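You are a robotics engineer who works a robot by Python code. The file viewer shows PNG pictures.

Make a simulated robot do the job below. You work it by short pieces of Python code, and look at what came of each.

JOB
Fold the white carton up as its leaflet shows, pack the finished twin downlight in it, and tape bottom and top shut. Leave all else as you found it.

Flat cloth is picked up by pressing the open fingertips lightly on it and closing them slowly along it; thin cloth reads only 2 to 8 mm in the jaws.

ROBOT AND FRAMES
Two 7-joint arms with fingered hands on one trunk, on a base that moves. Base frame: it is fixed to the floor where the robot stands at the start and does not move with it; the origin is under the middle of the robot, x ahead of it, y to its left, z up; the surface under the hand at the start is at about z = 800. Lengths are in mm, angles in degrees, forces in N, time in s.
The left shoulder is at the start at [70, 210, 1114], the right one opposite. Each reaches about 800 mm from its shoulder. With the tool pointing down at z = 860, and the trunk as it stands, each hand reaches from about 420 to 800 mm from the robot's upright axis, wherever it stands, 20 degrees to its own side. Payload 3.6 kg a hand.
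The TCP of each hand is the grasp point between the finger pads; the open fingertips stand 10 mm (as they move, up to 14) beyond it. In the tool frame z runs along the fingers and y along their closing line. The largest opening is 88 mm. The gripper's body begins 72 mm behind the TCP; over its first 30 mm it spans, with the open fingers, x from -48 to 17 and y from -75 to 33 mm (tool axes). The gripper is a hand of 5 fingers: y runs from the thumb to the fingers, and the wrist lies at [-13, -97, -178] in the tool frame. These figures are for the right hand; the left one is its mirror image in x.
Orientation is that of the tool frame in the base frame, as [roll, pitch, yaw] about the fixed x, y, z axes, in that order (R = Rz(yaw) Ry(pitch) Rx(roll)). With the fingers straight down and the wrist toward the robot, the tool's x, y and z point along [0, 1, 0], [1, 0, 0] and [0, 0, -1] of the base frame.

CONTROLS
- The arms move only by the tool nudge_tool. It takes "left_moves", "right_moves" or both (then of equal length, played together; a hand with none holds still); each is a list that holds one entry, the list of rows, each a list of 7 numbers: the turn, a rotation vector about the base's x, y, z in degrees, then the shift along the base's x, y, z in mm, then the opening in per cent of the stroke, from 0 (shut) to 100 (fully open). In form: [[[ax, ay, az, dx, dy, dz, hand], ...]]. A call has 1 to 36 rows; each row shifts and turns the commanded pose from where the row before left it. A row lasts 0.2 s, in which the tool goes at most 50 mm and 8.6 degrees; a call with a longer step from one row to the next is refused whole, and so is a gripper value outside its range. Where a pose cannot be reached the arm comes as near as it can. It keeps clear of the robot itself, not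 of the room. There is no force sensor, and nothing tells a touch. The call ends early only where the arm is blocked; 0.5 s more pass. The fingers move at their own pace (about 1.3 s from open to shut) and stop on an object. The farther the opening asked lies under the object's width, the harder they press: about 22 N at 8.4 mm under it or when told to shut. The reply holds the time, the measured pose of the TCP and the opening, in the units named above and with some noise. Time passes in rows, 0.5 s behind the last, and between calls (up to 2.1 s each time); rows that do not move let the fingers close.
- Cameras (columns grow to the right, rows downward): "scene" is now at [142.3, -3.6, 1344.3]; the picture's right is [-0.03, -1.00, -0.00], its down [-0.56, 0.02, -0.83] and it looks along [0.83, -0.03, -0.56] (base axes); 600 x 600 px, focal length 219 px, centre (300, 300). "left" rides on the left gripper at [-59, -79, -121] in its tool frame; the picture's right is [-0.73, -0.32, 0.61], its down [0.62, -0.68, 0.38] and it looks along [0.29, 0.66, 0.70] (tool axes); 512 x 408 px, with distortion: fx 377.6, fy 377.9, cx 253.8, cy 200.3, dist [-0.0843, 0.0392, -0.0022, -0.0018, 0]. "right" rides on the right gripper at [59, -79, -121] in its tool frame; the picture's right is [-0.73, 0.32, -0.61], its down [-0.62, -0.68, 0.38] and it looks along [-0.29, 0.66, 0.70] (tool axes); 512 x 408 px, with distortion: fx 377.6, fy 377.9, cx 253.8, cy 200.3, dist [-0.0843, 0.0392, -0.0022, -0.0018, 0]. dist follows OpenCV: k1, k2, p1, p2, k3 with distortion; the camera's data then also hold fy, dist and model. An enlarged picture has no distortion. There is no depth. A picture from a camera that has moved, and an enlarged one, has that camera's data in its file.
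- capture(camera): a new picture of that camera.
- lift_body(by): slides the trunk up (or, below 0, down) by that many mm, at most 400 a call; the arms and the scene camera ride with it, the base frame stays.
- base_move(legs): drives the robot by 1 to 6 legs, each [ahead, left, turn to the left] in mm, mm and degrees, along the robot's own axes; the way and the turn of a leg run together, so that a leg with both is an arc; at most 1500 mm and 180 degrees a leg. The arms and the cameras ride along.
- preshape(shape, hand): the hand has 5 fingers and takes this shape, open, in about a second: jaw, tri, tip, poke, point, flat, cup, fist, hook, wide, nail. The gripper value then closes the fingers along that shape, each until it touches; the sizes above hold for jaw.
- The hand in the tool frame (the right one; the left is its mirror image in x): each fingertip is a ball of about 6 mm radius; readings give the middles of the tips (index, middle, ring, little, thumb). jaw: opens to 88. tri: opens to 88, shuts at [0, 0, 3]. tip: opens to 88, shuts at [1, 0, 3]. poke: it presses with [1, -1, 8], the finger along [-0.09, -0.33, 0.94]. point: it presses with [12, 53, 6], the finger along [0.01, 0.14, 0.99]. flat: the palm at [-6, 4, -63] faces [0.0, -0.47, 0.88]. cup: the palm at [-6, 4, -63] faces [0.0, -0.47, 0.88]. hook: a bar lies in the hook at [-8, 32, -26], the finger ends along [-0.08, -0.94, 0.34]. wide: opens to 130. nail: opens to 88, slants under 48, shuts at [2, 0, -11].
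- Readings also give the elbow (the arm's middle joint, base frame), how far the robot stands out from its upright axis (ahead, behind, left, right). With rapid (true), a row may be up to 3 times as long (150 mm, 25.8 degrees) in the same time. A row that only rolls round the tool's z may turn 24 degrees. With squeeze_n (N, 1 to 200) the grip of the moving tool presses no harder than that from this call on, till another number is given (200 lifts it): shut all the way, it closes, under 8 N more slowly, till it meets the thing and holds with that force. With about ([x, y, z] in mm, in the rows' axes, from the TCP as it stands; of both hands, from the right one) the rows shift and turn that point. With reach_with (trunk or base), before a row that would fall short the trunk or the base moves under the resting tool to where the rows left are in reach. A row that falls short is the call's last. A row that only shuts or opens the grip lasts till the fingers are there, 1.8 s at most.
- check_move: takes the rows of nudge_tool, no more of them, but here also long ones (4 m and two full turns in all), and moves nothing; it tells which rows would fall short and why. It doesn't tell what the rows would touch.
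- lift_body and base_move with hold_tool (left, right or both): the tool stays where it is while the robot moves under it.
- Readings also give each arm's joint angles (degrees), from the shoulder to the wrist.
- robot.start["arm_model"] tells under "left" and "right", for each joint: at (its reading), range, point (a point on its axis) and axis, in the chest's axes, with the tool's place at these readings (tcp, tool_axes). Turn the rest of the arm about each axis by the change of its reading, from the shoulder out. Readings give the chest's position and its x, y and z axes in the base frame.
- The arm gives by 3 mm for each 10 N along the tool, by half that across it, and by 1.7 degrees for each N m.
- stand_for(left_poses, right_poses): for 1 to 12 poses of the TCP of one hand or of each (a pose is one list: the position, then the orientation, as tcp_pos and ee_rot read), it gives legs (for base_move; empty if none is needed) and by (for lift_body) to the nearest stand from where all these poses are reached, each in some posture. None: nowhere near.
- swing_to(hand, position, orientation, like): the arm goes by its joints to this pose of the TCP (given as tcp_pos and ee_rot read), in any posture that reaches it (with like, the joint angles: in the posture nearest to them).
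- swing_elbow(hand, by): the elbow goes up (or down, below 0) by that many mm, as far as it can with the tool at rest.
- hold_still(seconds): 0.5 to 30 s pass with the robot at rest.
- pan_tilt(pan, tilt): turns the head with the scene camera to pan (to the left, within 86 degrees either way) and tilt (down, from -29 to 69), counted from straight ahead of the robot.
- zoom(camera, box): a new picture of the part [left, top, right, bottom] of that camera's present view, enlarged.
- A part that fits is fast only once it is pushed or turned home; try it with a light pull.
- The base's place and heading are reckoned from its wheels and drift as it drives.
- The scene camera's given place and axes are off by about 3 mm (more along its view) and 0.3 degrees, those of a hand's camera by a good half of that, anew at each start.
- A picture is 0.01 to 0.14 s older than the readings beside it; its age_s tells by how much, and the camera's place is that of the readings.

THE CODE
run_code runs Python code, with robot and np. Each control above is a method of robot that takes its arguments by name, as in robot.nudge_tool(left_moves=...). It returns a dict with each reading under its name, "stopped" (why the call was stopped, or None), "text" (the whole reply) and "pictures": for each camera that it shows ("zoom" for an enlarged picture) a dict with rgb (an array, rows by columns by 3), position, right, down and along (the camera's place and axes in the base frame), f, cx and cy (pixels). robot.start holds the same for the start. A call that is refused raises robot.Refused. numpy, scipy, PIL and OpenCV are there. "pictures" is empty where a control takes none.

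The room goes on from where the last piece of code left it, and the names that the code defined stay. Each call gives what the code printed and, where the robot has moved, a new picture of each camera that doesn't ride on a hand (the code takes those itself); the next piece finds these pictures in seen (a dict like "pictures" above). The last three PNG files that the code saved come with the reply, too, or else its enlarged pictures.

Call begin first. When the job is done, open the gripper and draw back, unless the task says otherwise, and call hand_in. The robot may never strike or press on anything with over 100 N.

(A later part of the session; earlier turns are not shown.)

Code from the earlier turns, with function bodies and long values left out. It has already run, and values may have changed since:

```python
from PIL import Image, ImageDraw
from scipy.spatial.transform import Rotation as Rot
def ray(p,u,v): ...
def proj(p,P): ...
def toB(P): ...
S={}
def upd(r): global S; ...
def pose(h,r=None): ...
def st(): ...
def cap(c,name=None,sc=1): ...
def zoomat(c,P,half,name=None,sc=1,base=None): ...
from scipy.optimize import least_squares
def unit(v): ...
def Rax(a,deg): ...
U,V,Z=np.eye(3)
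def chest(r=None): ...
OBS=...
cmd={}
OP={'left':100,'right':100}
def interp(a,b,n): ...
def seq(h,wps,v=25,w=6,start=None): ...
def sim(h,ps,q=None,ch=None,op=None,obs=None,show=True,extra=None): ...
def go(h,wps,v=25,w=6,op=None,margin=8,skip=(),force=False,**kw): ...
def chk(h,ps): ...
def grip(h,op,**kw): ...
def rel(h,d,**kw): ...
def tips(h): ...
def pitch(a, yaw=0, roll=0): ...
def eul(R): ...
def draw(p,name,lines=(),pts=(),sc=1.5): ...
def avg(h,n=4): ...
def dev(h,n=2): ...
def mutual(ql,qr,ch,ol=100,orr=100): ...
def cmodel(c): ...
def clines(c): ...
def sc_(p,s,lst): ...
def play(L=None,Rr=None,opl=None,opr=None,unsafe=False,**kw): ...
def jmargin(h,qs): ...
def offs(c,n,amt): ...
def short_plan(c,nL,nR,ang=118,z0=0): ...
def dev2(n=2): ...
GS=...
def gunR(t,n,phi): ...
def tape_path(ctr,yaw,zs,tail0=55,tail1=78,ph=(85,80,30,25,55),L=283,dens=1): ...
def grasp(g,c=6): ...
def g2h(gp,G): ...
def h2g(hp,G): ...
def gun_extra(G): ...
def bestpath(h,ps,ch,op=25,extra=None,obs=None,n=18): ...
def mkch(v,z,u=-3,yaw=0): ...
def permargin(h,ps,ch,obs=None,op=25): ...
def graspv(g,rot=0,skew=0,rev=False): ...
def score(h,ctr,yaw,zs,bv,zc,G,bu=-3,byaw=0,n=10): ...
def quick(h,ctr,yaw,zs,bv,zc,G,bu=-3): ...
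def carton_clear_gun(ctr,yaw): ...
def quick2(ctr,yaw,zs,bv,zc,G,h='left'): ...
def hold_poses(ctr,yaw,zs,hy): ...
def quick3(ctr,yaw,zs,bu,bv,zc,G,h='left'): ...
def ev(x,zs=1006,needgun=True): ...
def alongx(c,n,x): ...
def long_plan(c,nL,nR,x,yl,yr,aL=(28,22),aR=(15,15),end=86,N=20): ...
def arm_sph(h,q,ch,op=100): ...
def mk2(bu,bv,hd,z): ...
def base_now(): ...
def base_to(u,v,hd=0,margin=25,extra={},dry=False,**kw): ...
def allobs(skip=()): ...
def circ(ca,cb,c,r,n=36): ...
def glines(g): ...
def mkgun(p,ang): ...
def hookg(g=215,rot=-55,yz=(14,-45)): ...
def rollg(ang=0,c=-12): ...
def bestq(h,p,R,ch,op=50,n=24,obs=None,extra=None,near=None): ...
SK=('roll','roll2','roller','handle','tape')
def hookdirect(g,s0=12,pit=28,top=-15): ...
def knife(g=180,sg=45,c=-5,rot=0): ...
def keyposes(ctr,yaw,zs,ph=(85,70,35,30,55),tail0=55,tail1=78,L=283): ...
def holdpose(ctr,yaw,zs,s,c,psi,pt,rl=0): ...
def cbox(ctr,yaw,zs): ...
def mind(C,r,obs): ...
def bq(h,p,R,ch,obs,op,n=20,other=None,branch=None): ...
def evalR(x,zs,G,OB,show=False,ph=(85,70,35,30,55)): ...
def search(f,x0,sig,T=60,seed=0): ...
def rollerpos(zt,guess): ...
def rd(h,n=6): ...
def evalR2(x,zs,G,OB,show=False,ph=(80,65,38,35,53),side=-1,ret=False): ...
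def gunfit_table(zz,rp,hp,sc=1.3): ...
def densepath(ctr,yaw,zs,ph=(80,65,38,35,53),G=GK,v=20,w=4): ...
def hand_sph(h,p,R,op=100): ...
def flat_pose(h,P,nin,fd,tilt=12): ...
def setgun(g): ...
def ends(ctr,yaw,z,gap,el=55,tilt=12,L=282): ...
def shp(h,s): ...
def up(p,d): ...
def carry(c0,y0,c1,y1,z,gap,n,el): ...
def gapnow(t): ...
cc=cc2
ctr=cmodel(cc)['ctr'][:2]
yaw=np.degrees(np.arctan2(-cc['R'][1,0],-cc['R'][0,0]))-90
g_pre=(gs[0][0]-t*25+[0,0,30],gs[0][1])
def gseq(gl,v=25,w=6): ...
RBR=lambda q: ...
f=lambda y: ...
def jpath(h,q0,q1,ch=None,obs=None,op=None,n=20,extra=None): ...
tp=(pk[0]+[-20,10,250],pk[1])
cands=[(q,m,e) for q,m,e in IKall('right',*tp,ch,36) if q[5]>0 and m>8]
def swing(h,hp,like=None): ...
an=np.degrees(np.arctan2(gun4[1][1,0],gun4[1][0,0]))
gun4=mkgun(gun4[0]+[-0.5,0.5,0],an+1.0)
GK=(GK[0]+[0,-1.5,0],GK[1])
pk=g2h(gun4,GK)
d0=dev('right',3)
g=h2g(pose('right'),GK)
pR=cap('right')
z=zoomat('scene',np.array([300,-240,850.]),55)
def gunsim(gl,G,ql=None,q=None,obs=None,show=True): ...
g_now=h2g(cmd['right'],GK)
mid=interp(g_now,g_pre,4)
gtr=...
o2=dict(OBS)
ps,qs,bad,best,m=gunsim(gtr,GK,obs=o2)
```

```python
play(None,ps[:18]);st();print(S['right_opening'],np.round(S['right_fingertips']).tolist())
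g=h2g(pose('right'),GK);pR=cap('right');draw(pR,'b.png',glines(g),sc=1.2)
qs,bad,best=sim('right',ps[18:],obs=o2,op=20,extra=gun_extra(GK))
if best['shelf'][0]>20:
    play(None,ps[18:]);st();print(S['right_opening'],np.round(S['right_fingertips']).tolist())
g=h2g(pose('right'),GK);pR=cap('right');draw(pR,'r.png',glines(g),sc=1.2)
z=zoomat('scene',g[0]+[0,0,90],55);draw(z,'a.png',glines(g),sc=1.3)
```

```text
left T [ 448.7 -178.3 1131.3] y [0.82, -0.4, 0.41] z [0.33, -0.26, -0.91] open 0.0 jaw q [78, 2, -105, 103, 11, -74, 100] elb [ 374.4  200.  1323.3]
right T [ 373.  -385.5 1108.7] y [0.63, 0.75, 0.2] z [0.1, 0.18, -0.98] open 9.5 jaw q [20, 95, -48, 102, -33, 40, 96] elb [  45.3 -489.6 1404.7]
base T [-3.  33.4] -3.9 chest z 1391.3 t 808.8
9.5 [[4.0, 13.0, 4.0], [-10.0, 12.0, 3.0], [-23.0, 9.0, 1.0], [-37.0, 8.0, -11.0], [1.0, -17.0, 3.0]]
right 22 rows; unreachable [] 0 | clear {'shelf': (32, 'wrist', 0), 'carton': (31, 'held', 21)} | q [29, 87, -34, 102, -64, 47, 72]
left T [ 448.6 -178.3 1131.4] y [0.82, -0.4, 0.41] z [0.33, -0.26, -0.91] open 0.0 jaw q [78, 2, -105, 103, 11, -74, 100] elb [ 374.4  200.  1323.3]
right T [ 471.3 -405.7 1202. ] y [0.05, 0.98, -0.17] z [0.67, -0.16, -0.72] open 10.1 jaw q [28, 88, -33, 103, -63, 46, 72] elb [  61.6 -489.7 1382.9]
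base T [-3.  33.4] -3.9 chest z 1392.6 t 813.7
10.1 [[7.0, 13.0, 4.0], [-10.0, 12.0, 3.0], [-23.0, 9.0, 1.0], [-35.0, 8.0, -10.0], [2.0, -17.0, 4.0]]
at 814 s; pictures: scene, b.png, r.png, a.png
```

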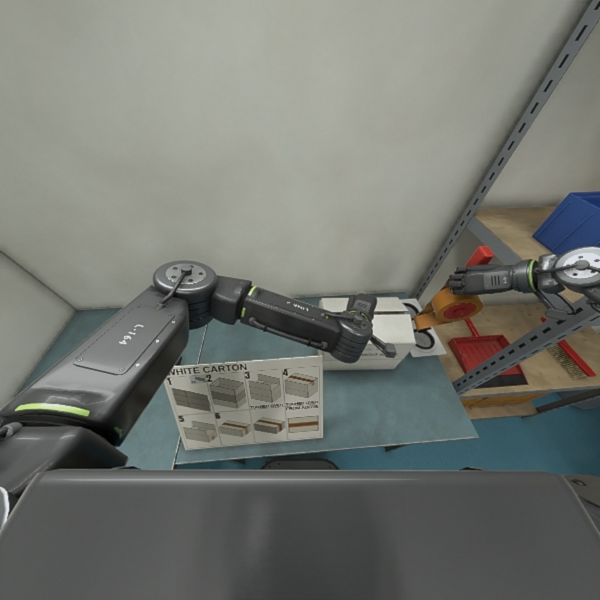

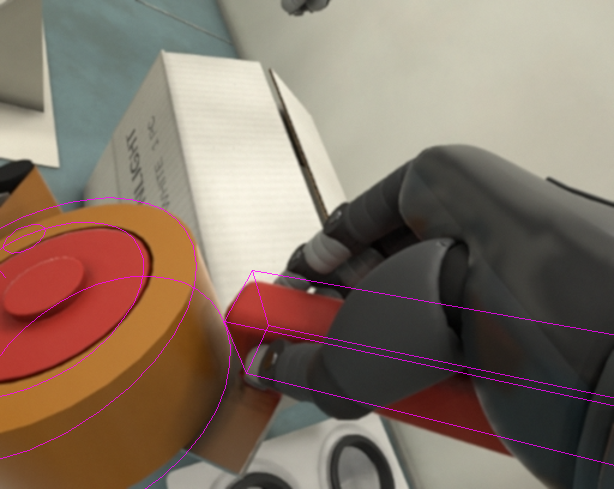

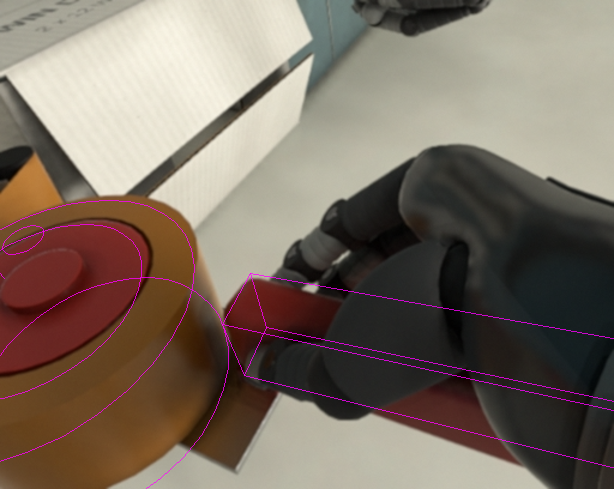

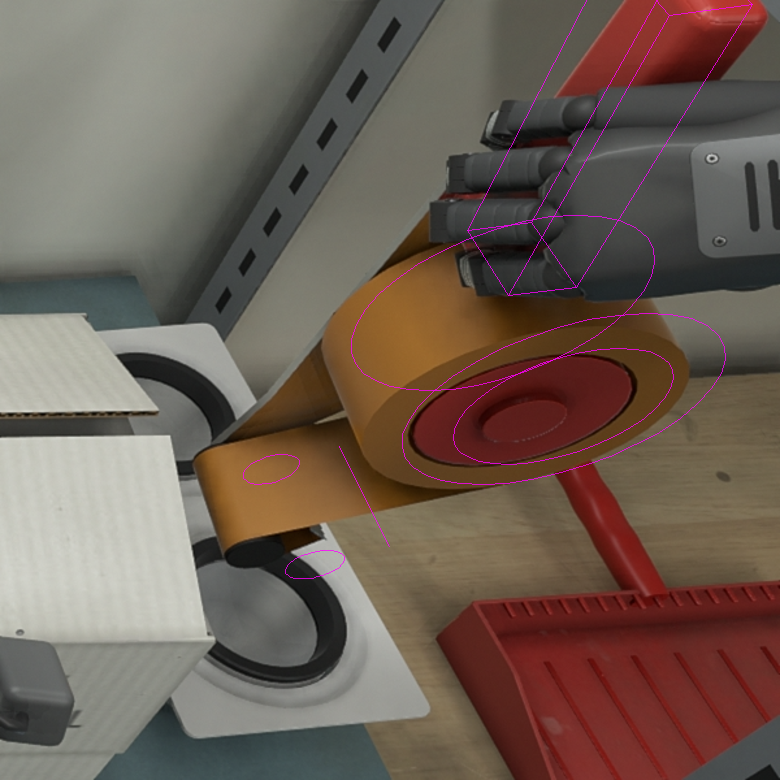

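```python
rel('right',[-10,-25,10],v=10)
Rl=Rax(Z,-50)@cmd['left'][1]
Lp=seq('left',[((440,-190,1130),Rl)]);qs,_,_=sim('left',Lp,obs=o2);print(jmargin('left',qs),mutual(qs[-1],S['right_joint angles'],chest(),0,20))
play(Lp);resync_=avg('right',4)
g=h2g(resync_,GK)
pR=cap('right','r.png',2)
zS=zoomat('scene',g[0]+[0,0,135],62,'a.png',1.8)
pL=cap('left');zL=zoomat('left',g[0]+[0,0,135],170,'l.png',2);print(zL['rgb'].shape)
```

```text
left 9 rows; unreachable [] 0 | clear {} | q [91, 8, -117, 92, 16, -6, 82]
(14, 6) (189, 'pip2', 'pip2')
(410, 512, 3)
at 819 s; pictures: scene, r.png, a.png, l.png
```

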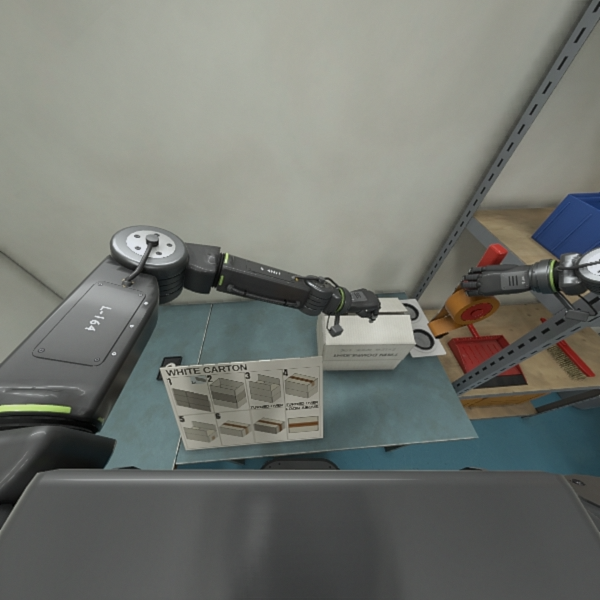

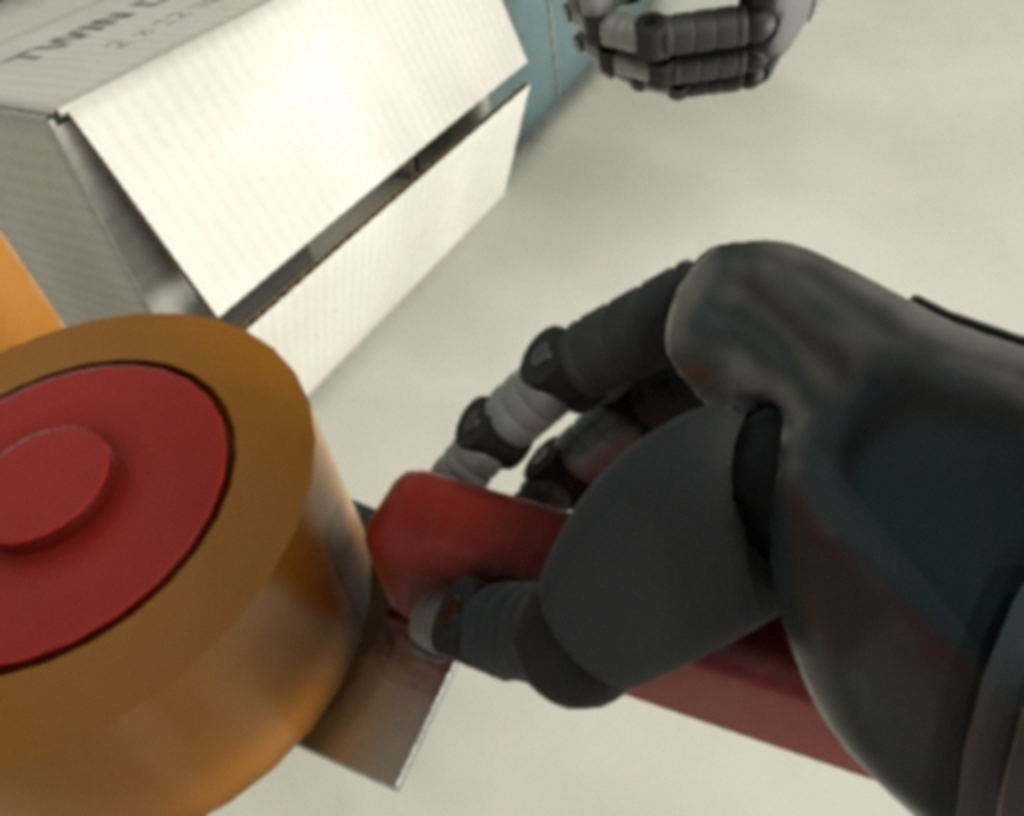

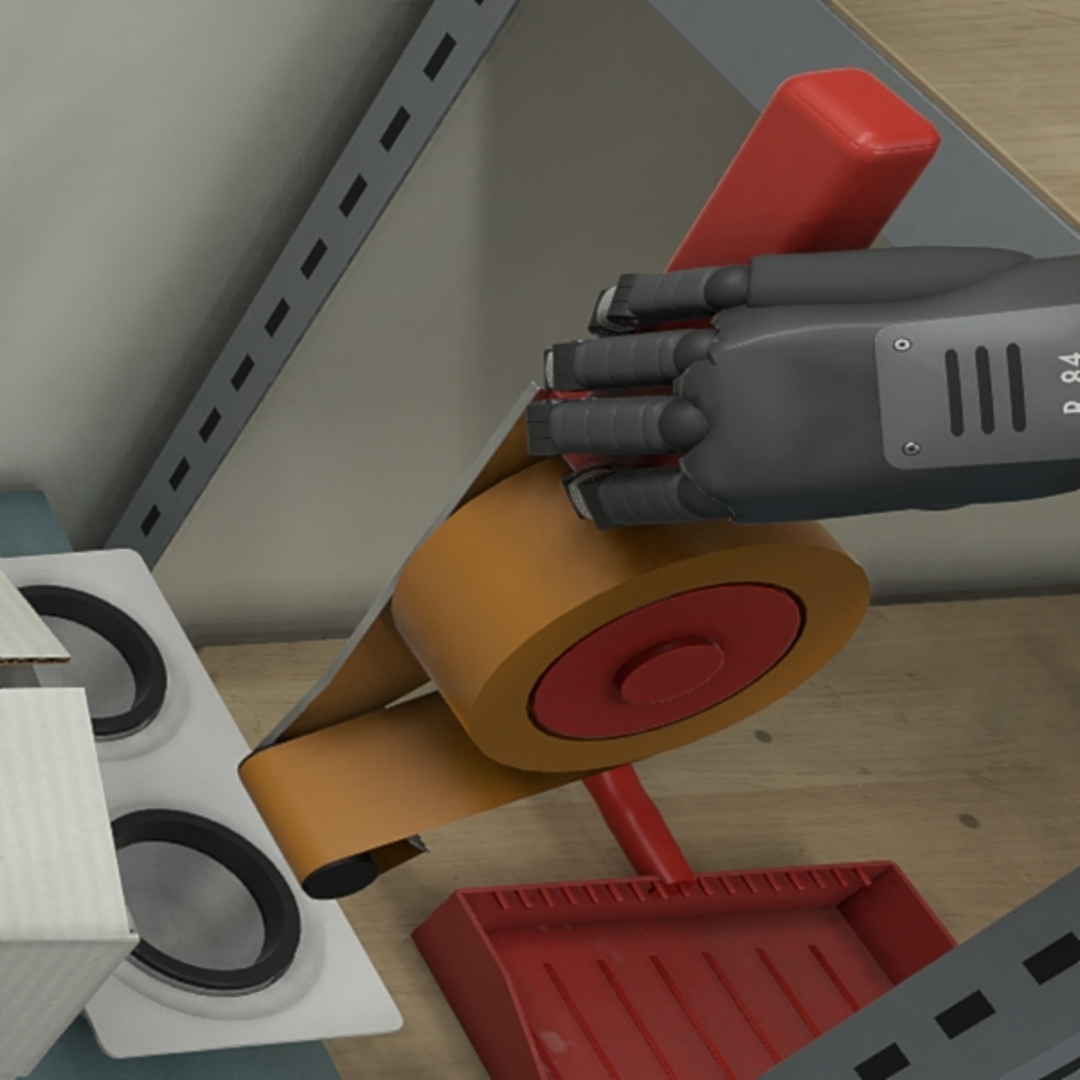

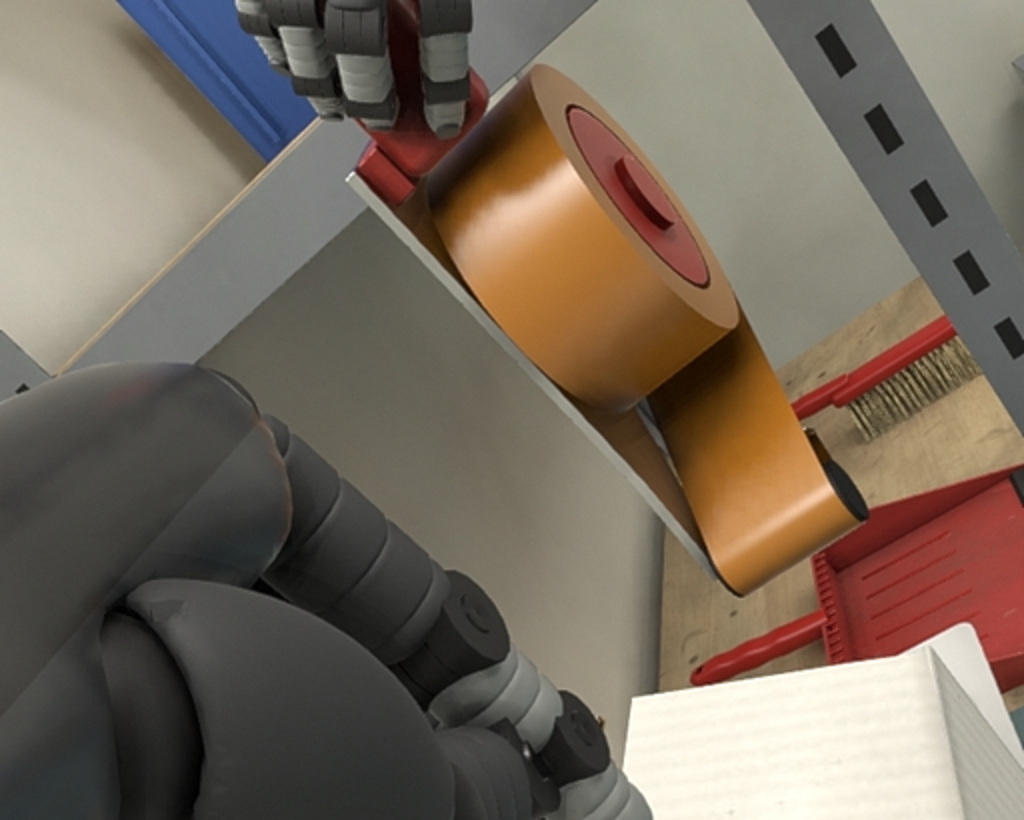

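```python
code=r'''
GP=dict(ha=103.,hb=60.,rr=53.,rc=-24.,hr=36.,hc=-25.,bc=-32.,ec=-25.5,pa=178.,pb=70.5,pc=27.,qb=17.,ra=11.7,ea=290.,eb=34.5)
def gmodel(P):
    pts={'roller':(0,0,P['ec']),'boss':(P['ha'],P['hb'],P['bc']),'pcorner':(P['pa'],P['pb'],P['pc']),'qcorner':(P['pa'],P['qb'],P['pc']),'hend':(P['ea'],P['eb'],0),'blade':(11.5,26.5,-26)}
    cir={'hub':(P['ha'],P['hb'],P['hc'],P['hr']),'roll':(P['ha'],P['hb'],P['rc'],P['rr']),'rollb':(P['ha'],P['hb'],-P['rc'],P['rr']),'rend':(0,0,P['ec'],P['ra'])}
    return pts,cir
_tt=np.linspace(0,2*np.pi,721)
def gfit(g,obs,free=(),show=True,w=0.01,sw=0.15):
    rays=[(ray(p,u,v),n) for p,n,u,v in obs];piv=np.array([179,35,0.])
    def mk(x):
        R=g[1]@Rot.from_rotvec(np.radians(x[3:6])).as_matrix();P=dict(GP)
        for k,v in zip(free,x[6:]): P[k]=GP[k]+v
        return (g[0]+g[1]@(piv+x[:3])-R@piv,R),P
    def res(x,per=False):
        G_,P=mk(x);pts,cir=gmodel(P);r=[]
        for (o,e),n in rays:
            o2=(o-G_[0])@G_[1];e2=e@G_[1]
            if n in pts: d=np.array(pts[n])-o2;r.append(d-(d@e2)*e2)
            elif n in cir:
                a,b,c,rr=cir[n];X=o2+e2*(c-o2[2])/e2[2];rad=unit([X[0]-a,X[1]-b,0]);Q=np.array([a,b,c])+rr*rad;tg=np.array([-rad[1],rad[0],0])
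                m=unit(np.cross(e2,tg));r.append(np.array([m@(Q-o2)]))
            elif n=='rsil':
                m=unit(np.cross(e2,Z));r.append(np.array([abs(m@o2)-P['ra']]))
        if per: return [round(float(np.linalg.norm(a)),1) for a in r]
        return np.r_[np.concatenate(r),x[:6]*w,x[6:]*sw]
    s=least_squares(res,np.zeros(6+len(free)),loss='soft_l1');G_,P=mk(s.x)
    if show: print('res',res(s.x,True),'| shift',s.x[:3].round(1),'turn',s.x[3:6].round(1),{k:round(P[k],1) for k in free})
    return G_,P
def glines2(g,P=None):
    pts,cir=gmodel(P or GP);L=[circ(*c) for c in cir.values()]+[circ(0,0,-GP['ec'],GP['ra']),np.array([[11.5,26.5,-26],[11.5,26.5,26]])]
    L.append(np.array([(140,pts['pcorner'][1],27),pts['pcorner'],pts['qcorner'],(60,10,27)],float))
    for c in(-14,14): L.append(np.array([[164,25,c],[290,25,c],[290,44,c],[164,44,c],[164,25,c]],float))
    return [g[0]+l@g[1].T for l in L]
def relG(hp,g): return (hp[0]-g[0])@g[1],g[1].T@hp[1]
'''
open('lib10.py','w').write(code);exec(code)
ob_=sc_(zS,1.8,[('roller',341,876),('boss',672,673),('hend',858,110),('qcorner',536,384),('blade',429,852)]+[('hub',*a) for a in[(530,706),(600,740),(700,718),(790,655),(805,612),(765,584),(660,600),(570,652)]]+[('roll',*a) for a in[(481,728),(530,770),(868,590),(815,540),(650,565),(540,625)]]+[('rsil',240,772),('rsil',301,882)])
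ob_+=sc_(zL,2,[('roller',846,490),('boss',648,190),('qcorner',350,177),('hub',570,107),('hub',707,287),('roll',535,65),('roll',735,325),('rsil',745,594),('rsil',855,525)])
ob_+=sc_(pR,2,[('pcorner',398,786)]+[('hub',*a) for a in[(2,404),(60,372),(140,362),(205,385),(233,445),(215,520),(150,595),(70,648),(2,671)]]+[('roll',*a) for a in[(70,326),(160,315),(250,335),(300,385),(314,450)]]+[('rollb',300,742),('rollb',220,805)])
g1,P=gfit(g,ob_,free=('ha','hb','rr','rc','hr','hc','bc','ec','pa','pb','pc','qb','ra','ea','eb'))
print(g1[0],g1[1].round(3).tolist())
draw(zS,'a.png',glines2(g1,P),sc=1.5);draw(zL,'l.png',glines2(g1,P),sc=1.6);draw(pR,'r.png',glines2(g1,P),sc=1.6)
```

```text
res [0.6, 1.6, 0.1, 0.4, 1.0, 2.2, 0.5, 0.8, 0.0, 1.0, 1.1, 0.5, 0.2, 0.2, 1.2, 1.0, 0.1, 0.5, 0.8, 0.4, 0.4, 0.5, 1.6, 0.2, 2.1, 0.2, 2.6, 0.6, 0.2, 0.2, 0.2, 1.6, 0.1, 0.2, 0.2, 0.5, 0.1, 0.1, 0.7, 1.3, 0.4, 0.0, 0.0, 0.5, 0.8, 0.2, 0.1] | shift [-1.9  4.   3.7] turn [ 2.8 -4.3  5.7] {'ha': np.float64(102.2), 'hb': np.float64(61.5), 'rr': np.float64(52.5), 'rc': np.float64(-25.0), 'hr': np.float64(36.1), 'hc': np.float64(-25.6), 'bc': np.float64(-29.2), 'ec': np.float64(-26.2), 'pa': np.float64(178.2), 'pb': np.float64(73.5), 'pc': np.float64(22.2), 'qb': np.float64(14.3), 'ra': np.float64(10.7), 'ea': np.float64(282.3), 'eb': np.float64(33.4)}
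[ 454.1 -413.2 1030. ] [[0.084, -0.011, 0.996], [0.071, -0.997, -0.017], [0.994, 0.072, -0.083]]
at 819 s; pictures: a.png, l.png, r.png
```

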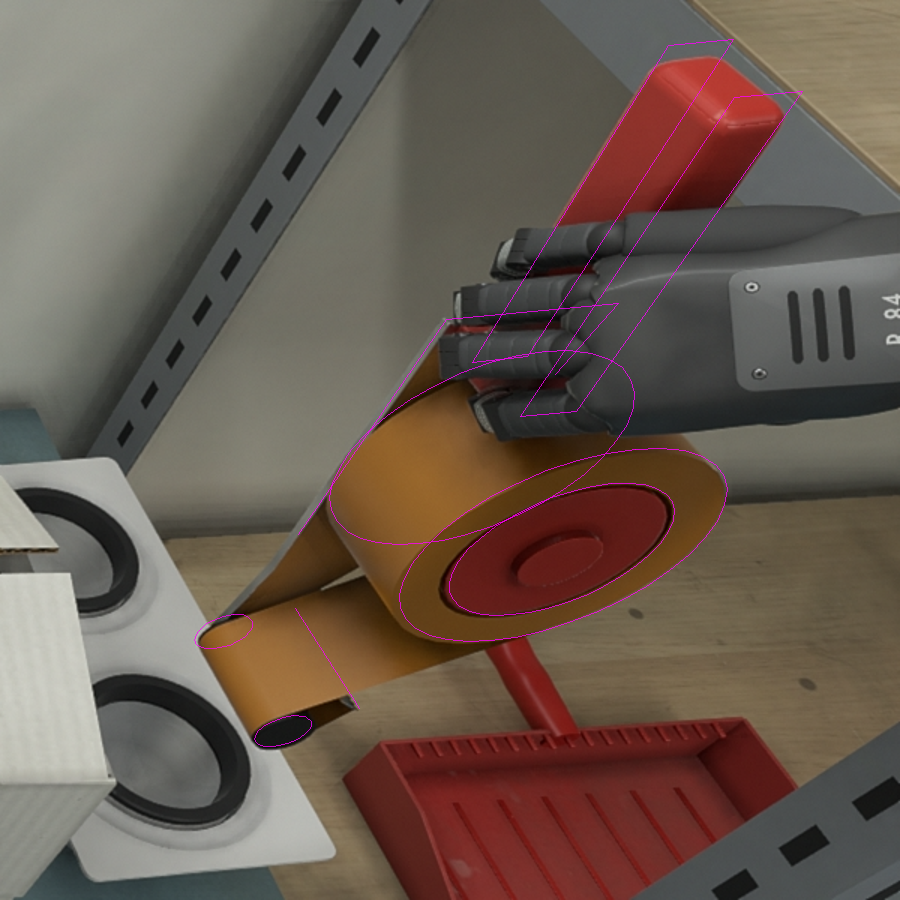

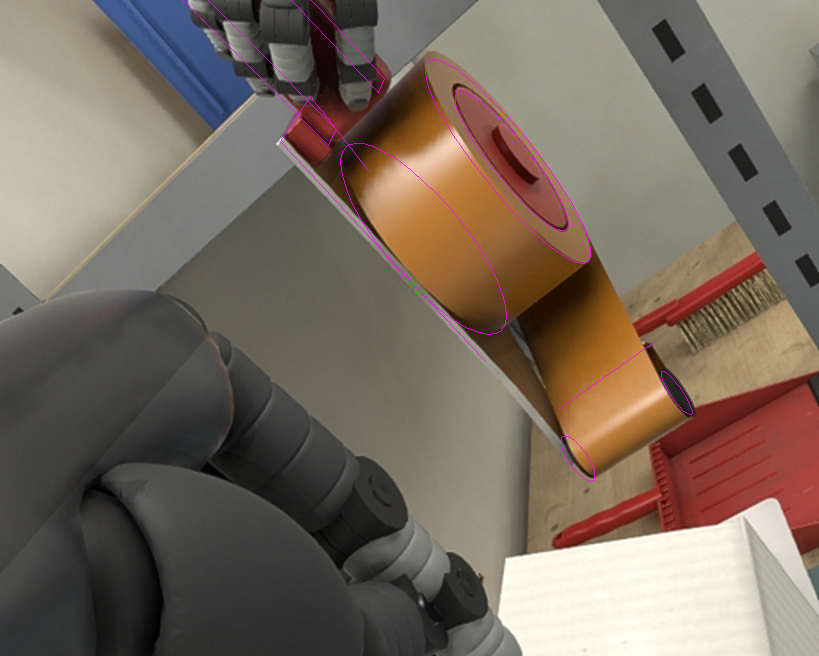

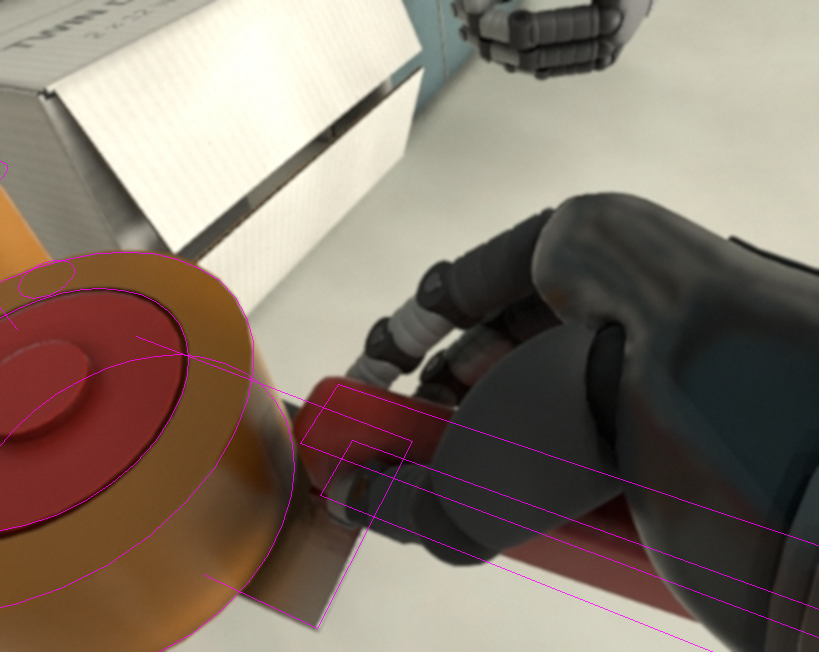

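```python
GP.update(ea=283.,eb=34.,pc=26.5,qb=15.,pb=72.,bc=-30.,ec=-26.,rc=-24.5,hc=-25.5,ra=11.5)
g1,P=gfit(g1,ob_,free=('ha','hb','rr','hr','pa','pb','qb','eb'),sw=0.4);GP.update({k:float(v) for k,v in P.items()})
print(g1[0],g1[1].round(3).tolist())
code=r'''
from scipy.ndimage import map_coordinates,gaussian_filter
def classes(pic):
    im=gaussian_filter(pic['rgb'].astype(float),(0.8,0.8,0))+3;R,G_,B=im[...,0],im[...,1],im[...,2]
    red=np.clip((0.52-G_/R)/0.12,0,1)*np.clip((R-22)/15,0,1);warm=np.clip((0.68-B/R)/0.2,0,1)*np.clip((R-22)/15,0,1)
    return red,warm
def gedges():
    P=GP;E=[]
    for t in np.radians(np.arange(0,360,8)):
        n=np.array([np.cos(t),np.sin(t),0]);tg=np.array([-n[1],n[0],0]);c=np.array([P['ha'],P['hb'],0.])
        E.append(('hub',c+[0,0,P['hc']]+P['hr']*n,tg,n,0))
        E.append(('front',c+[0,0,P['rc']]+P['rr']*n,tg,n,1))
        E.append(('back',c+[0,0,-P['rc']]+P['rr']*n,tg,n,1))
    for a in np.arange(170,192,3.): E.append(('htop',np.array([a,26,-13.]),U,np.array([0,-.7,-.7]),0))
    for a in np.arange(210,250,3.): E.append(('hbot',np.array([a,43,13.]),U,np.array([0,.7,.7]),0))
    return E
def gmeasure(pic,g,E,rng=9):
    maps=classes(pic);H,W=maps[0].shape;out={};cam=(pic['position']-g[0])@g[1];s=np.arange(-rng,rng+.01,.5)
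    X=np.array([e[1] for e in E]);f=lambda Y: proj(pic,g[0]+Y@g[1].T)
    uv=f(X);tu=f(X+np.array([e[2] for e in E]))-uv;nu=f(X+np.array([e[3] for e in E]))-uv
    for i,(nm,x,tg,n,k) in enumerate(E):
        facing=n@unit(cam-x)
        if nm=='front' and (facing>-0.08 or x[0]<GP['ha']-12): continue
        if nm=='back' and (facing<0.1 or x[1]<GP['pb']+10): continue
        m=unit([tu[i][1],-tu[i][0]]);m=m*np.sign(m@nu[i]);pts=uv[i]+s[:,None]*m
        if pts.min()<1 or pts[:,0].max()>W-2 or pts[:,1].max()>H-2: continue
        v=map_coordinates(maps[k],[pts[:,1]-.5,pts[:,0]-.5],order=1);d=v[:-6]-v[6:];j=int(np.argmax(d-0.004*np.abs(s[3:-3])))
        if d[j]<0.4: continue
        lo,hi=max(0,j-3),min(len(d),j+4);w=np.clip(d[lo:hi],0,None)**2;out[i]=(uv[i]+m*(w@s[3:-3][lo:hi])/w.sum(),m)
    return out
BIAS={}
def gtrack(pic,g,its=(22,12,6),show=False):
    E=gedges();piv=np.array([179,35,0.]);g0=g
    def mk(x):
        R=g0[1]@Rot.from_rotvec(np.radians(x[3:6])).as_matrix();return g0[0]+g0[1]@(piv+x[:3])-R@piv,R
    x=np.zeros(6)
    for rng in its:
        M=gmeasure(pic,mk(x),E,rng);I=list(M);X=np.array([E[i][1] for i in I]);UV=np.array([M[i][0] for i in I]);N=np.array([M[i][1] for i in I]);B=np.array([BIAS.get(E[i][0],0) for i in I])
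        def res(x):
            G_=mk(x);return np.r_[((UV-proj(pic,G_[0]+X@G_[1].T))*N).sum(1)-B,x[:3]*0.35,x[3:]*0.12]
        x=least_squares(res,x,loss='cauchy',f_scale=1.2).x
    r=res(x)[:-6];info={nm:(int(sum(E[i][0]==nm for i in I)),round(float(np.median([r[k] for k,i in enumerate(I) if E[i][0]==nm] or [0])),1)) for nm in('hub','front','back','htop','hbot')}
    if show: print(info,'mad',round(float(np.median(np.abs(r))),2))
    return mk(x),info,UV
'''
open('lib11.py','w').write(code);exec(code)
E=gedges();M=gmeasure(pR,g1,E,14)
for nm in('hub','front','back','htop','hbot'):
    v=[(M[i][0]-proj(pR,g1[0]+g1[1]@E[i][1])[0])@M[i][1] for i in M if E[i][0]==nm];print(nm,np.round(v,1));BIAS[nm]=float(np.median(v)) if v else 0
print(BIAS)
G1=relG(resync_,g1)
for k in range(3):
    p_=cap('right');hp=pose('right');gg,info,UV=gtrack(p_,h2g(hp,GK if k==0 else G1),show=True);Gk=relG(hp,gg)
    print((h2g(resync_,Gk)[0]-g1[0]).round(1),np.degrees(Rot.from_matrix(Gk[1]@G1[1].T).as_rotvec()).round(1))
draw(p_,'r.png',glines2(gg),sc=1.6)
```

```text
res [0.2, 2.0, 0.5, 1.9, 1.6, 2.2, 0.6, 1.2, 0.3, 1.0, 1.1, 0.2, 0.1, 0.3, 1.6, 0.8, 0.3, 0.6, 1.0, 0.7, 0.3, 0.5, 1.7, 2.1, 1.9, 0.4, 2.5, 0.4, 0.6, 0.2, 0.1, 1.5, 0.2, 0.4, 0.4, 0.5, 0.0, 0.1, 0.5, 1.1, 0.6, 0.0, 0.1, 0.6, 0.8, 0.2, 0.2] | shift [ 0.   0.5 -1. ] turn [ 0.6  0.5 -0. ] {'ha': np.float64(102.4), 'hb': np.float64(60.7), 'rr': np.float64(52.6), 'hr': np.float64(36.2), 'pa': np.float64(177.0), 'pb': np.float64(72.6), 'qb': np.float64(16.5), 'eb': np.float64(31.7)}
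[ 454.3 -413.8 1030. ] [[0.075, -0.001, 0.997], [0.072, -0.997, -0.006], [0.995, 0.072, -0.075]]
hub [-0.   0.2  0.7  1.3  1.8  2.5  3.3  4.2 -3.9 -3.7 -3.7 -4.4 -3.9 -4.  -4.  -4.6 -1.  -1.  -1.2 -1.4 -1.4 -1.5 -2.2 -1.5 -0.7 -0.9 -0.6]
front [ 1.6  1.2 -0.4 -0.6 -1.2]
back []
htop [6.6 7.7 8.2 7.9 8.3 8.2 8.2 8.7]
hbot []
{'hub': -1.247637588688865, 'front': -0.4097062820000876, 'back': 0, 'htop': 8.18504461435283, 'hbot': 0}
{'hub': (28, 0.0), 'front': (6, -0.1), 'back': (2, -0.4), 'htop': (0, 0.0), 'hbot': (7, 0.0)} mad 0.6
[ 1.8 -6.5 -3.8] [-3.1 -1.5  4.3]
{'hub': (27, 0.0), 'front': (5, -0.6), 'back': (1, -0.2), 'htop': (0, 0.0), 'hbot': (0, 0.0)} mad 0.45
[1.9 3.5 0.7] [-3.1 -1.5 -1. ]
{'hub': (27, 0.0), 'front': (5, -0.6), 'back': (1, -0.2), 'htop': (0, 0.0), 'hbot': (0, 0.0)} mad 0.5
[1.9 3.5 0.7] [-3.1 -1.5 -1. ]
at 819 s; pictures: r.png
```

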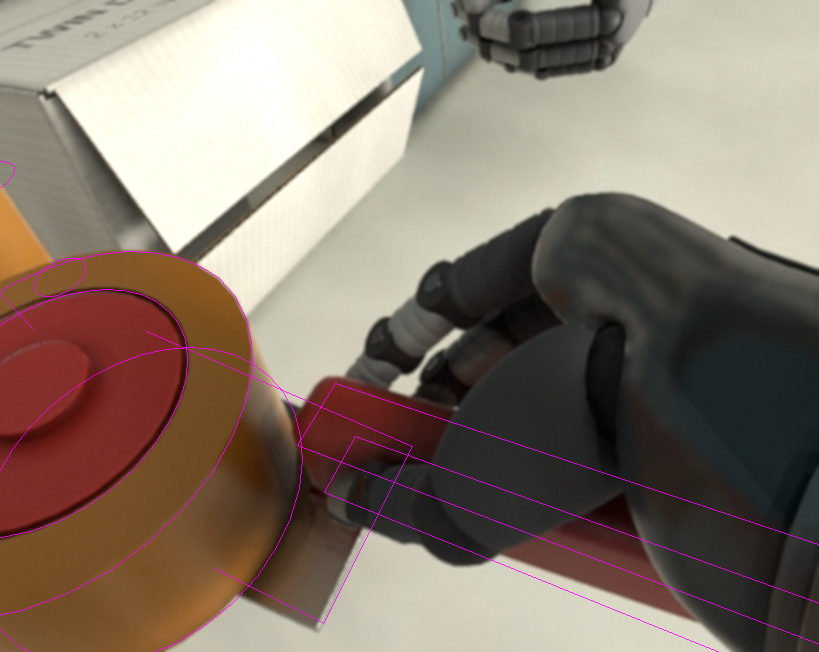

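```python
code=r'''
def classes(pic):
    im=gaussian_filter(pic['rgb'].astype(float),(0.8,0.8,0))+4;R,G_,B=im[...,0],im[...,1],im[...,2];c=lambda v,a,b: np.clip((v-a)/(b-a),0,1)
    red=c(R/G_,1.3,1.7)*c(B/G_,0.55,0.8);warm=c(R/B,1.35,2.0)
    return red,warm
def gedges():
    P=GP;E=[]
    for t in np.radians(np.arange(0,360,6)):
        n=np.array([np.cos(t),np.sin(t),0]);tg=np.array([-n[1],n[0],0]);c=np.array([P['ha'],P['hb'],0.])
        E.append(('hub',c+[0,0,P['hc']]+(P['hr']-.5)*n,tg,n,0))
        E.append(('front',c+[0,0,P['rc']]+P['rr']*n,tg,n,1))
        E.append(('back',c+[0,0,-P['rc']]+P['rr']*n,tg,n,1))
    for a in np.arange(169,190,2.): E.append(('htop',np.array([a,23,-14.]),U,np.array([0,-.7,-.7]),0))
    for a in np.arange(206,250,2.): E.append(('hbot',np.array([a,40,11.]),U,np.array([0,.7,.7]),0))
    return E
def gtrack(pic,g,its=(25,12,6),show=False):
    E=gedges();piv=np.array([179,35,0.]);g0=g
    def mk(x):
        R=g0[1]@Rot.from_rotvec(np.radians(x[3:6])).as_matrix();return g0[0]+g0[1]@(piv+x[:3])-R@piv,R
    x=np.zeros(6)
    for rng in its:
        M=gmeasure(pic,mk(x),E,rng+3);I=[i for i in M if i in BIAS];X=np.array([E[i][1] for i in I]);UV=np.array([M[i][0] for i in I]);N=np.array([M[i][1] for i in I]);B=np.array([BIAS[i] for i in I])
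        def res(x):
            G_=mk(x);return np.r_[((UV-proj(pic,G_[0]+X@G_[1].T))*N).sum(1)-B]
        x=least_squares(lambda x:np.r_[(lambda r:np.sign(r)*np.sqrt(2*(np.sqrt(1+r*r)-1)))(res(x)),x[:3]*0.3,x[3:]*0.12],x).x
    r=res(x);info={nm:int(sum(E[i][0]==nm for i in I)) for nm in('hub','front','back','htop','hbot')};info['mad']=round(float(np.median(np.abs(r))),2)
    if show: print(info)
    return mk(x),info,UV
def glines2(g,P=None):
    pts,cir=gmodel(P or GP);L=[circ(*c) for c in cir.values()]+[circ(0,0,-GP['ec'],GP['ra']),np.array([[11.5,26.5,-26],[11.5,26.5,26]])]
    L.append(np.array([(140,pts['pcorner'][1],27),pts['pcorner'],pts['qcorner'],(60,10,27)],float))
    for b,c in((23,-14),(40,11),(40,-14),(23,11)): L.append(np.array([[164,b,c],[283,b,c]],float))
    return [g[0]+l@g[1].T for l in L]
'''
open('lib12.py','w').write(code);exec(code)
E=gedges();M=gmeasure(pR,g1,E,14);BIAS={}
for nm in('hub','front','back','htop','hbot'):
    I=[i for i in M if E[i][0]==nm];v=np.array([(M[i][0]-proj(pR,g1[0]+g1[1]@E[i][1])[0])@M[i][1] for i in I]);print(nm,np.round(v,1))
    for i,x in zip(I,v):
        if abs(x-np.median(v))<3: BIAS[i]=x
a_,b_=classes(pR);im=Image.fromarray((np.dstack([a_,b_,0*a_])*160+pR['rgb']*0.35).clip(0,255).astype(np.uint8)).resize((1024,816));d=ImageDraw.Draw(im)
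for i in BIAS: u,v=M[i][0]*2;d.ellipse([u-2,v-2,u+2,v+2],fill=(255,255,255))
im.save('r.png')
for k in range(3):
    p_=cap('right');hp=pose('right');gg,info,UV=gtrack(p_,h2g(hp,GK if k==0 else G1),show=True);Gk=relG(hp,gg)
    print((h2g(resync_,Gk)[0]-g1[0]).round(1),np.degrees(Rot.from_matrix(Gk[1]@G1[1].T).as_rotvec()).round(1))
```

```text
hub [-0.5 -0.6  0.1 -0.3  0.4  0.5  1.1  1.4  2.1  2.5 -0.3 -0.1 -0.4 -0.5 -0.5 -0.4 -0.7 -0.5 -1.  -1.  -1.4 -1.6 -2.1 -2.5 -2.7 -3.4 -3.1 -2.6 -2.7 -2.7 -2.6
 -2.  -2.  -1.4 -1.1]
front [ 0.8  1.7  1.5  2.  -0.6 -0.5 -1.1 -0.9]
back []
htop [1.2 1.7 2.3 2.1 2.1 1.3 1.4 1.5 2.8 2.4 2.9]
hbot [2.8 2.4 2.2 1.9 1.8 1.7 1.6 1.3 1.2 1.1 1.  0.7 0.6 0.5 0.2 0.1]
{'hub': 34, 'front': 8, 'back': 0, 'htop': 11, 'hbot': 16, 'mad': 0.05}
[ 0.1 -0.   0.1] [ 0. -0. -0.]
{'hub': 34, 'front': 8, 'back': 0, 'htop': 11, 'hbot': 16, 'mad': 0.04}
[ 0.   0.1 -0. ] [-0.  0. -0.]
{'hub': 34, 'front': 8, 'back': 0, 'htop': 11, 'hbot': 16, 'mad': 0.05}
[0.  0.1 0.2] [-0.1 -0.1 -0. ]
at 819 s; pictures: r.png
```

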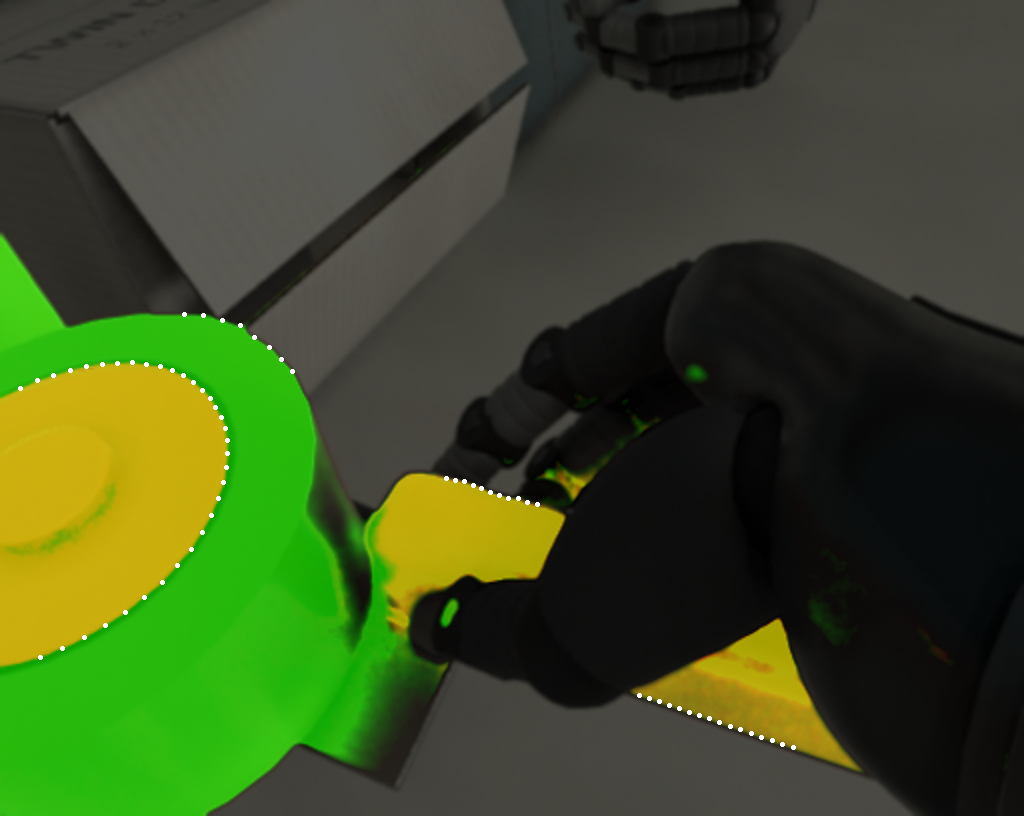

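```python
draw(p_,'r.png',clines(cc),sc=2)
zc_=zoomat('scene',cmodel(cc)['ctr']+[0,0,40],62);draw(zc_,'a.png',clines(cc),sc=1.5)
t=Rax(Z,yaw)@V;cv=np.cross(t,Z);O=np.array([ctr[0],ctr[1],0.])
def cf(p): p=np.array(p)-O;return np.stack([p@t,p@cv,p@Z],-1)
tl=np.array(S['left_fingertips']);print(tl.round(1).tolist())
for rl in(-8,0,8):
    R=pitch(28,yaw-82,rl);print(rl,(tl@R.T@np.stack([t,cv,Z],1)).round(1).tolist())
```

```text
[[-4.2, -5.1, -0.1], [8.7, 1.6, 3.1], [22.7, 2.1, 0.1], [35.7, 4.0, -10.1], [1.2, 12.4, -3.5]]
-8 [[4.2, -4.8, -1.8], [-2.3, 8.6, -3.0], [-0.2, 22.7, -1.9], [4.0, 36.6, 6.3], [-9.1, 3.0, 8.7]]
0 [[3.9, -4.8, -2.3], [-1.6, 9.0, -2.0], [1.3, 22.7, 0.9], [6.2, 35.2, 10.8], [-9.0, 2.5, 8.9]]
8 [[3.7, -4.7, -2.8], [-1.0, 9.3, -0.9], [2.7, 22.3, 3.7], [8.2, 33.1, 15.1], [-9.1, 2.0, 9.0]]
at 819 s; pictures: r.png, a.png
```

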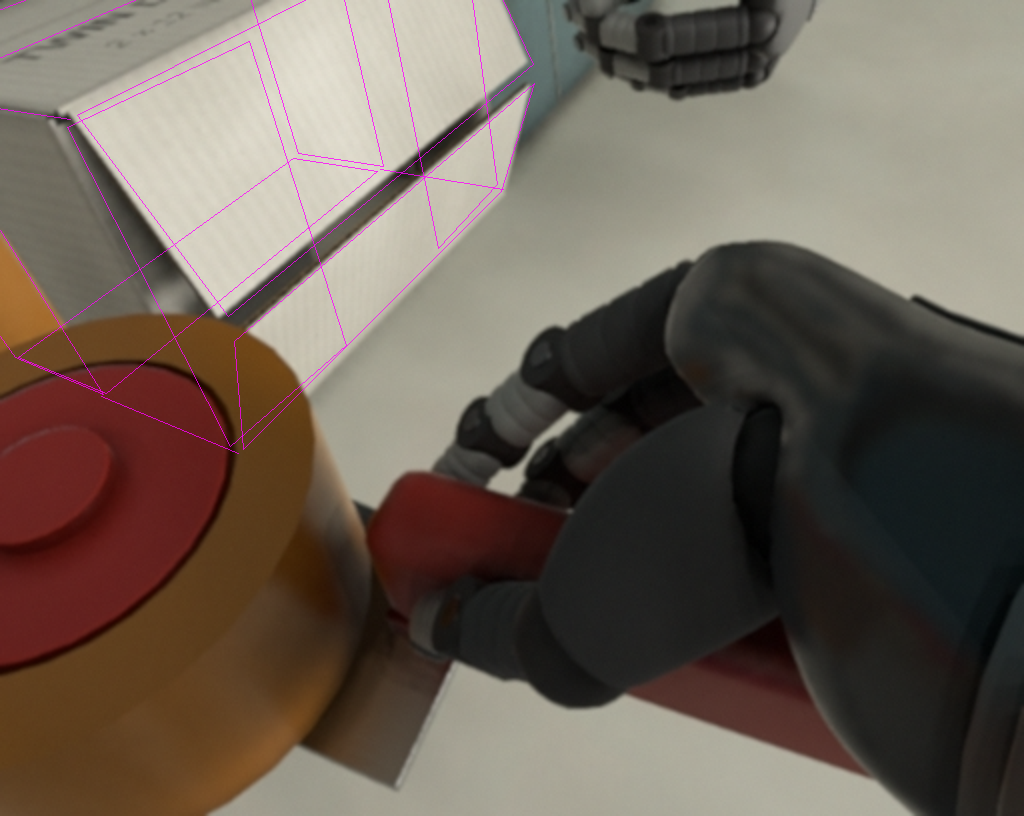

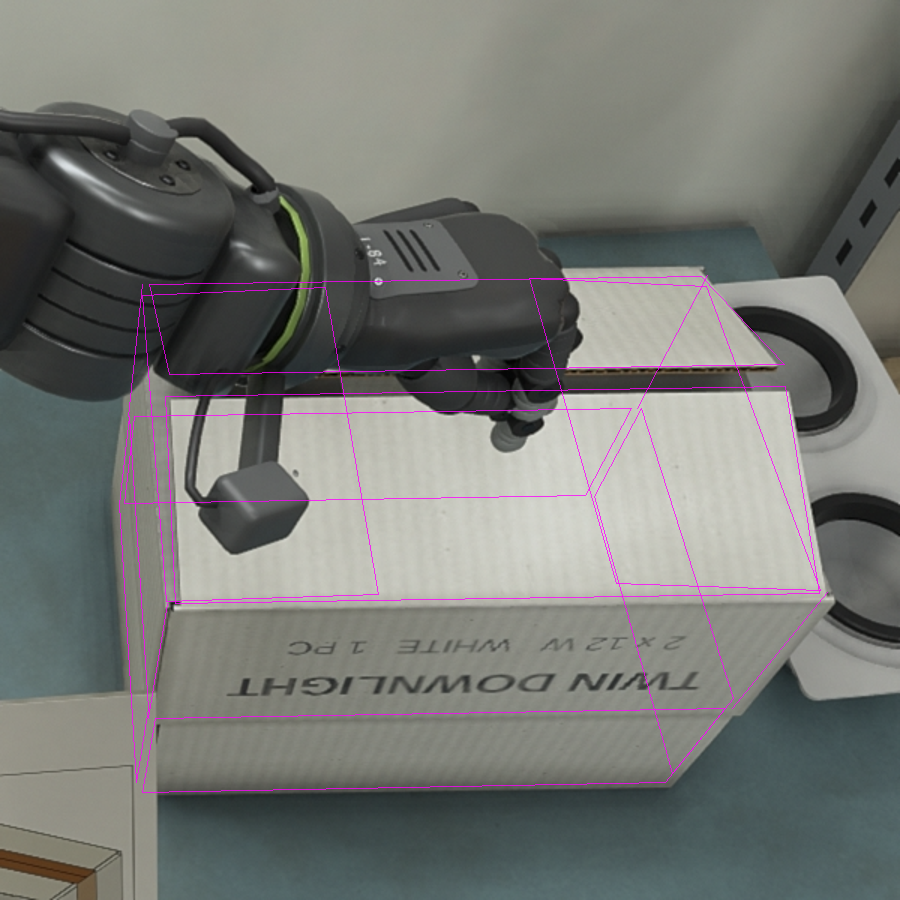

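```python
Ra=pitch(28,yaw-82,-8)
def cp(s,c,z): return O+s*t+c*cv+z*Z
Lp=seq('left',[(cp(0,-9,1075),Ra),(cp(0,-9,1050),Ra)])+seq('left',[(cp(0,-9,1016),Ra)],v=6,start=(cp(0,-9,1050),Ra))
qs,_,_=sim('left',Lp);print(jmargin('left',qs))
play(Lp);print(dev('left',3),cf(tips('left')).round(1).tolist())
for zz_ in(1012,1009,1007):
    play([(cp(0,-9,zz_),Ra)]);print(zz_,dev('left',3),cf(tips('left'))[:3].round(1).tolist())
zc_=zoomat('scene',cmodel(cc)['ctr']+[0,0,40],62);draw(zc_,'a.png',clines(cc)[:4],sc=1.5)
pR=cap('right','r.png',1.6)
```

```text
left 11 rows; unreachable [] 0 | clear {'leaflet': (64, 'cam', 10)} | q [64, -20, -124, 11, 11, 48, 80]
(-1, 4)
 off left [-0.6 -0.2 13.5] [-0.8 -0.7 -0.2]
(array([-0.6, -0.2, 13.5]), array([-0.9, -0.7, -0.2])) [[2.4, -13.7, 1027.7], [-2.7, -0.8, 1026.3], [-1.6, 14.1, 1028.8], [3.7, 26.9, 1036.2], [-8.2, -6.7, 1039.6]]
 off left [-0.6 -0.3 17.5] [-0.9 -0.7 -0.1]
1012 (array([-0.6, -0.3, 17.5]), array([-0.9, -0.7, -0.1])) [[2.4, -13.7, 1027.7], [-2.7, -0.8, 1026.3], [-1.6, 14.1, 1028.8]]
 off left [-1.7  0.5 21.6] [-1.  -0.7 -0.2]
1009 (array([-1.9,  0.6, 21.6]), array([-1. , -0.7, -0.2])) [[2.5, -16.3, 1029.3], [-1.9, -2.1, 1027.4], [-0.7, 12.8, 1029.9]]
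 off left [-1.9  0.7 23.6] [-1.  -0.7 -0.2]
1007 (array([-1.9,  0.7, 23.6]), array([-1. , -0.7, -0.2])) [[2.5, -16.3, 1029.3], [-1.9, -2.1, 1027.4], [-0.7, 12.8, 1029.9]]
at 830 s; pictures: scene, a.png, r.png
```

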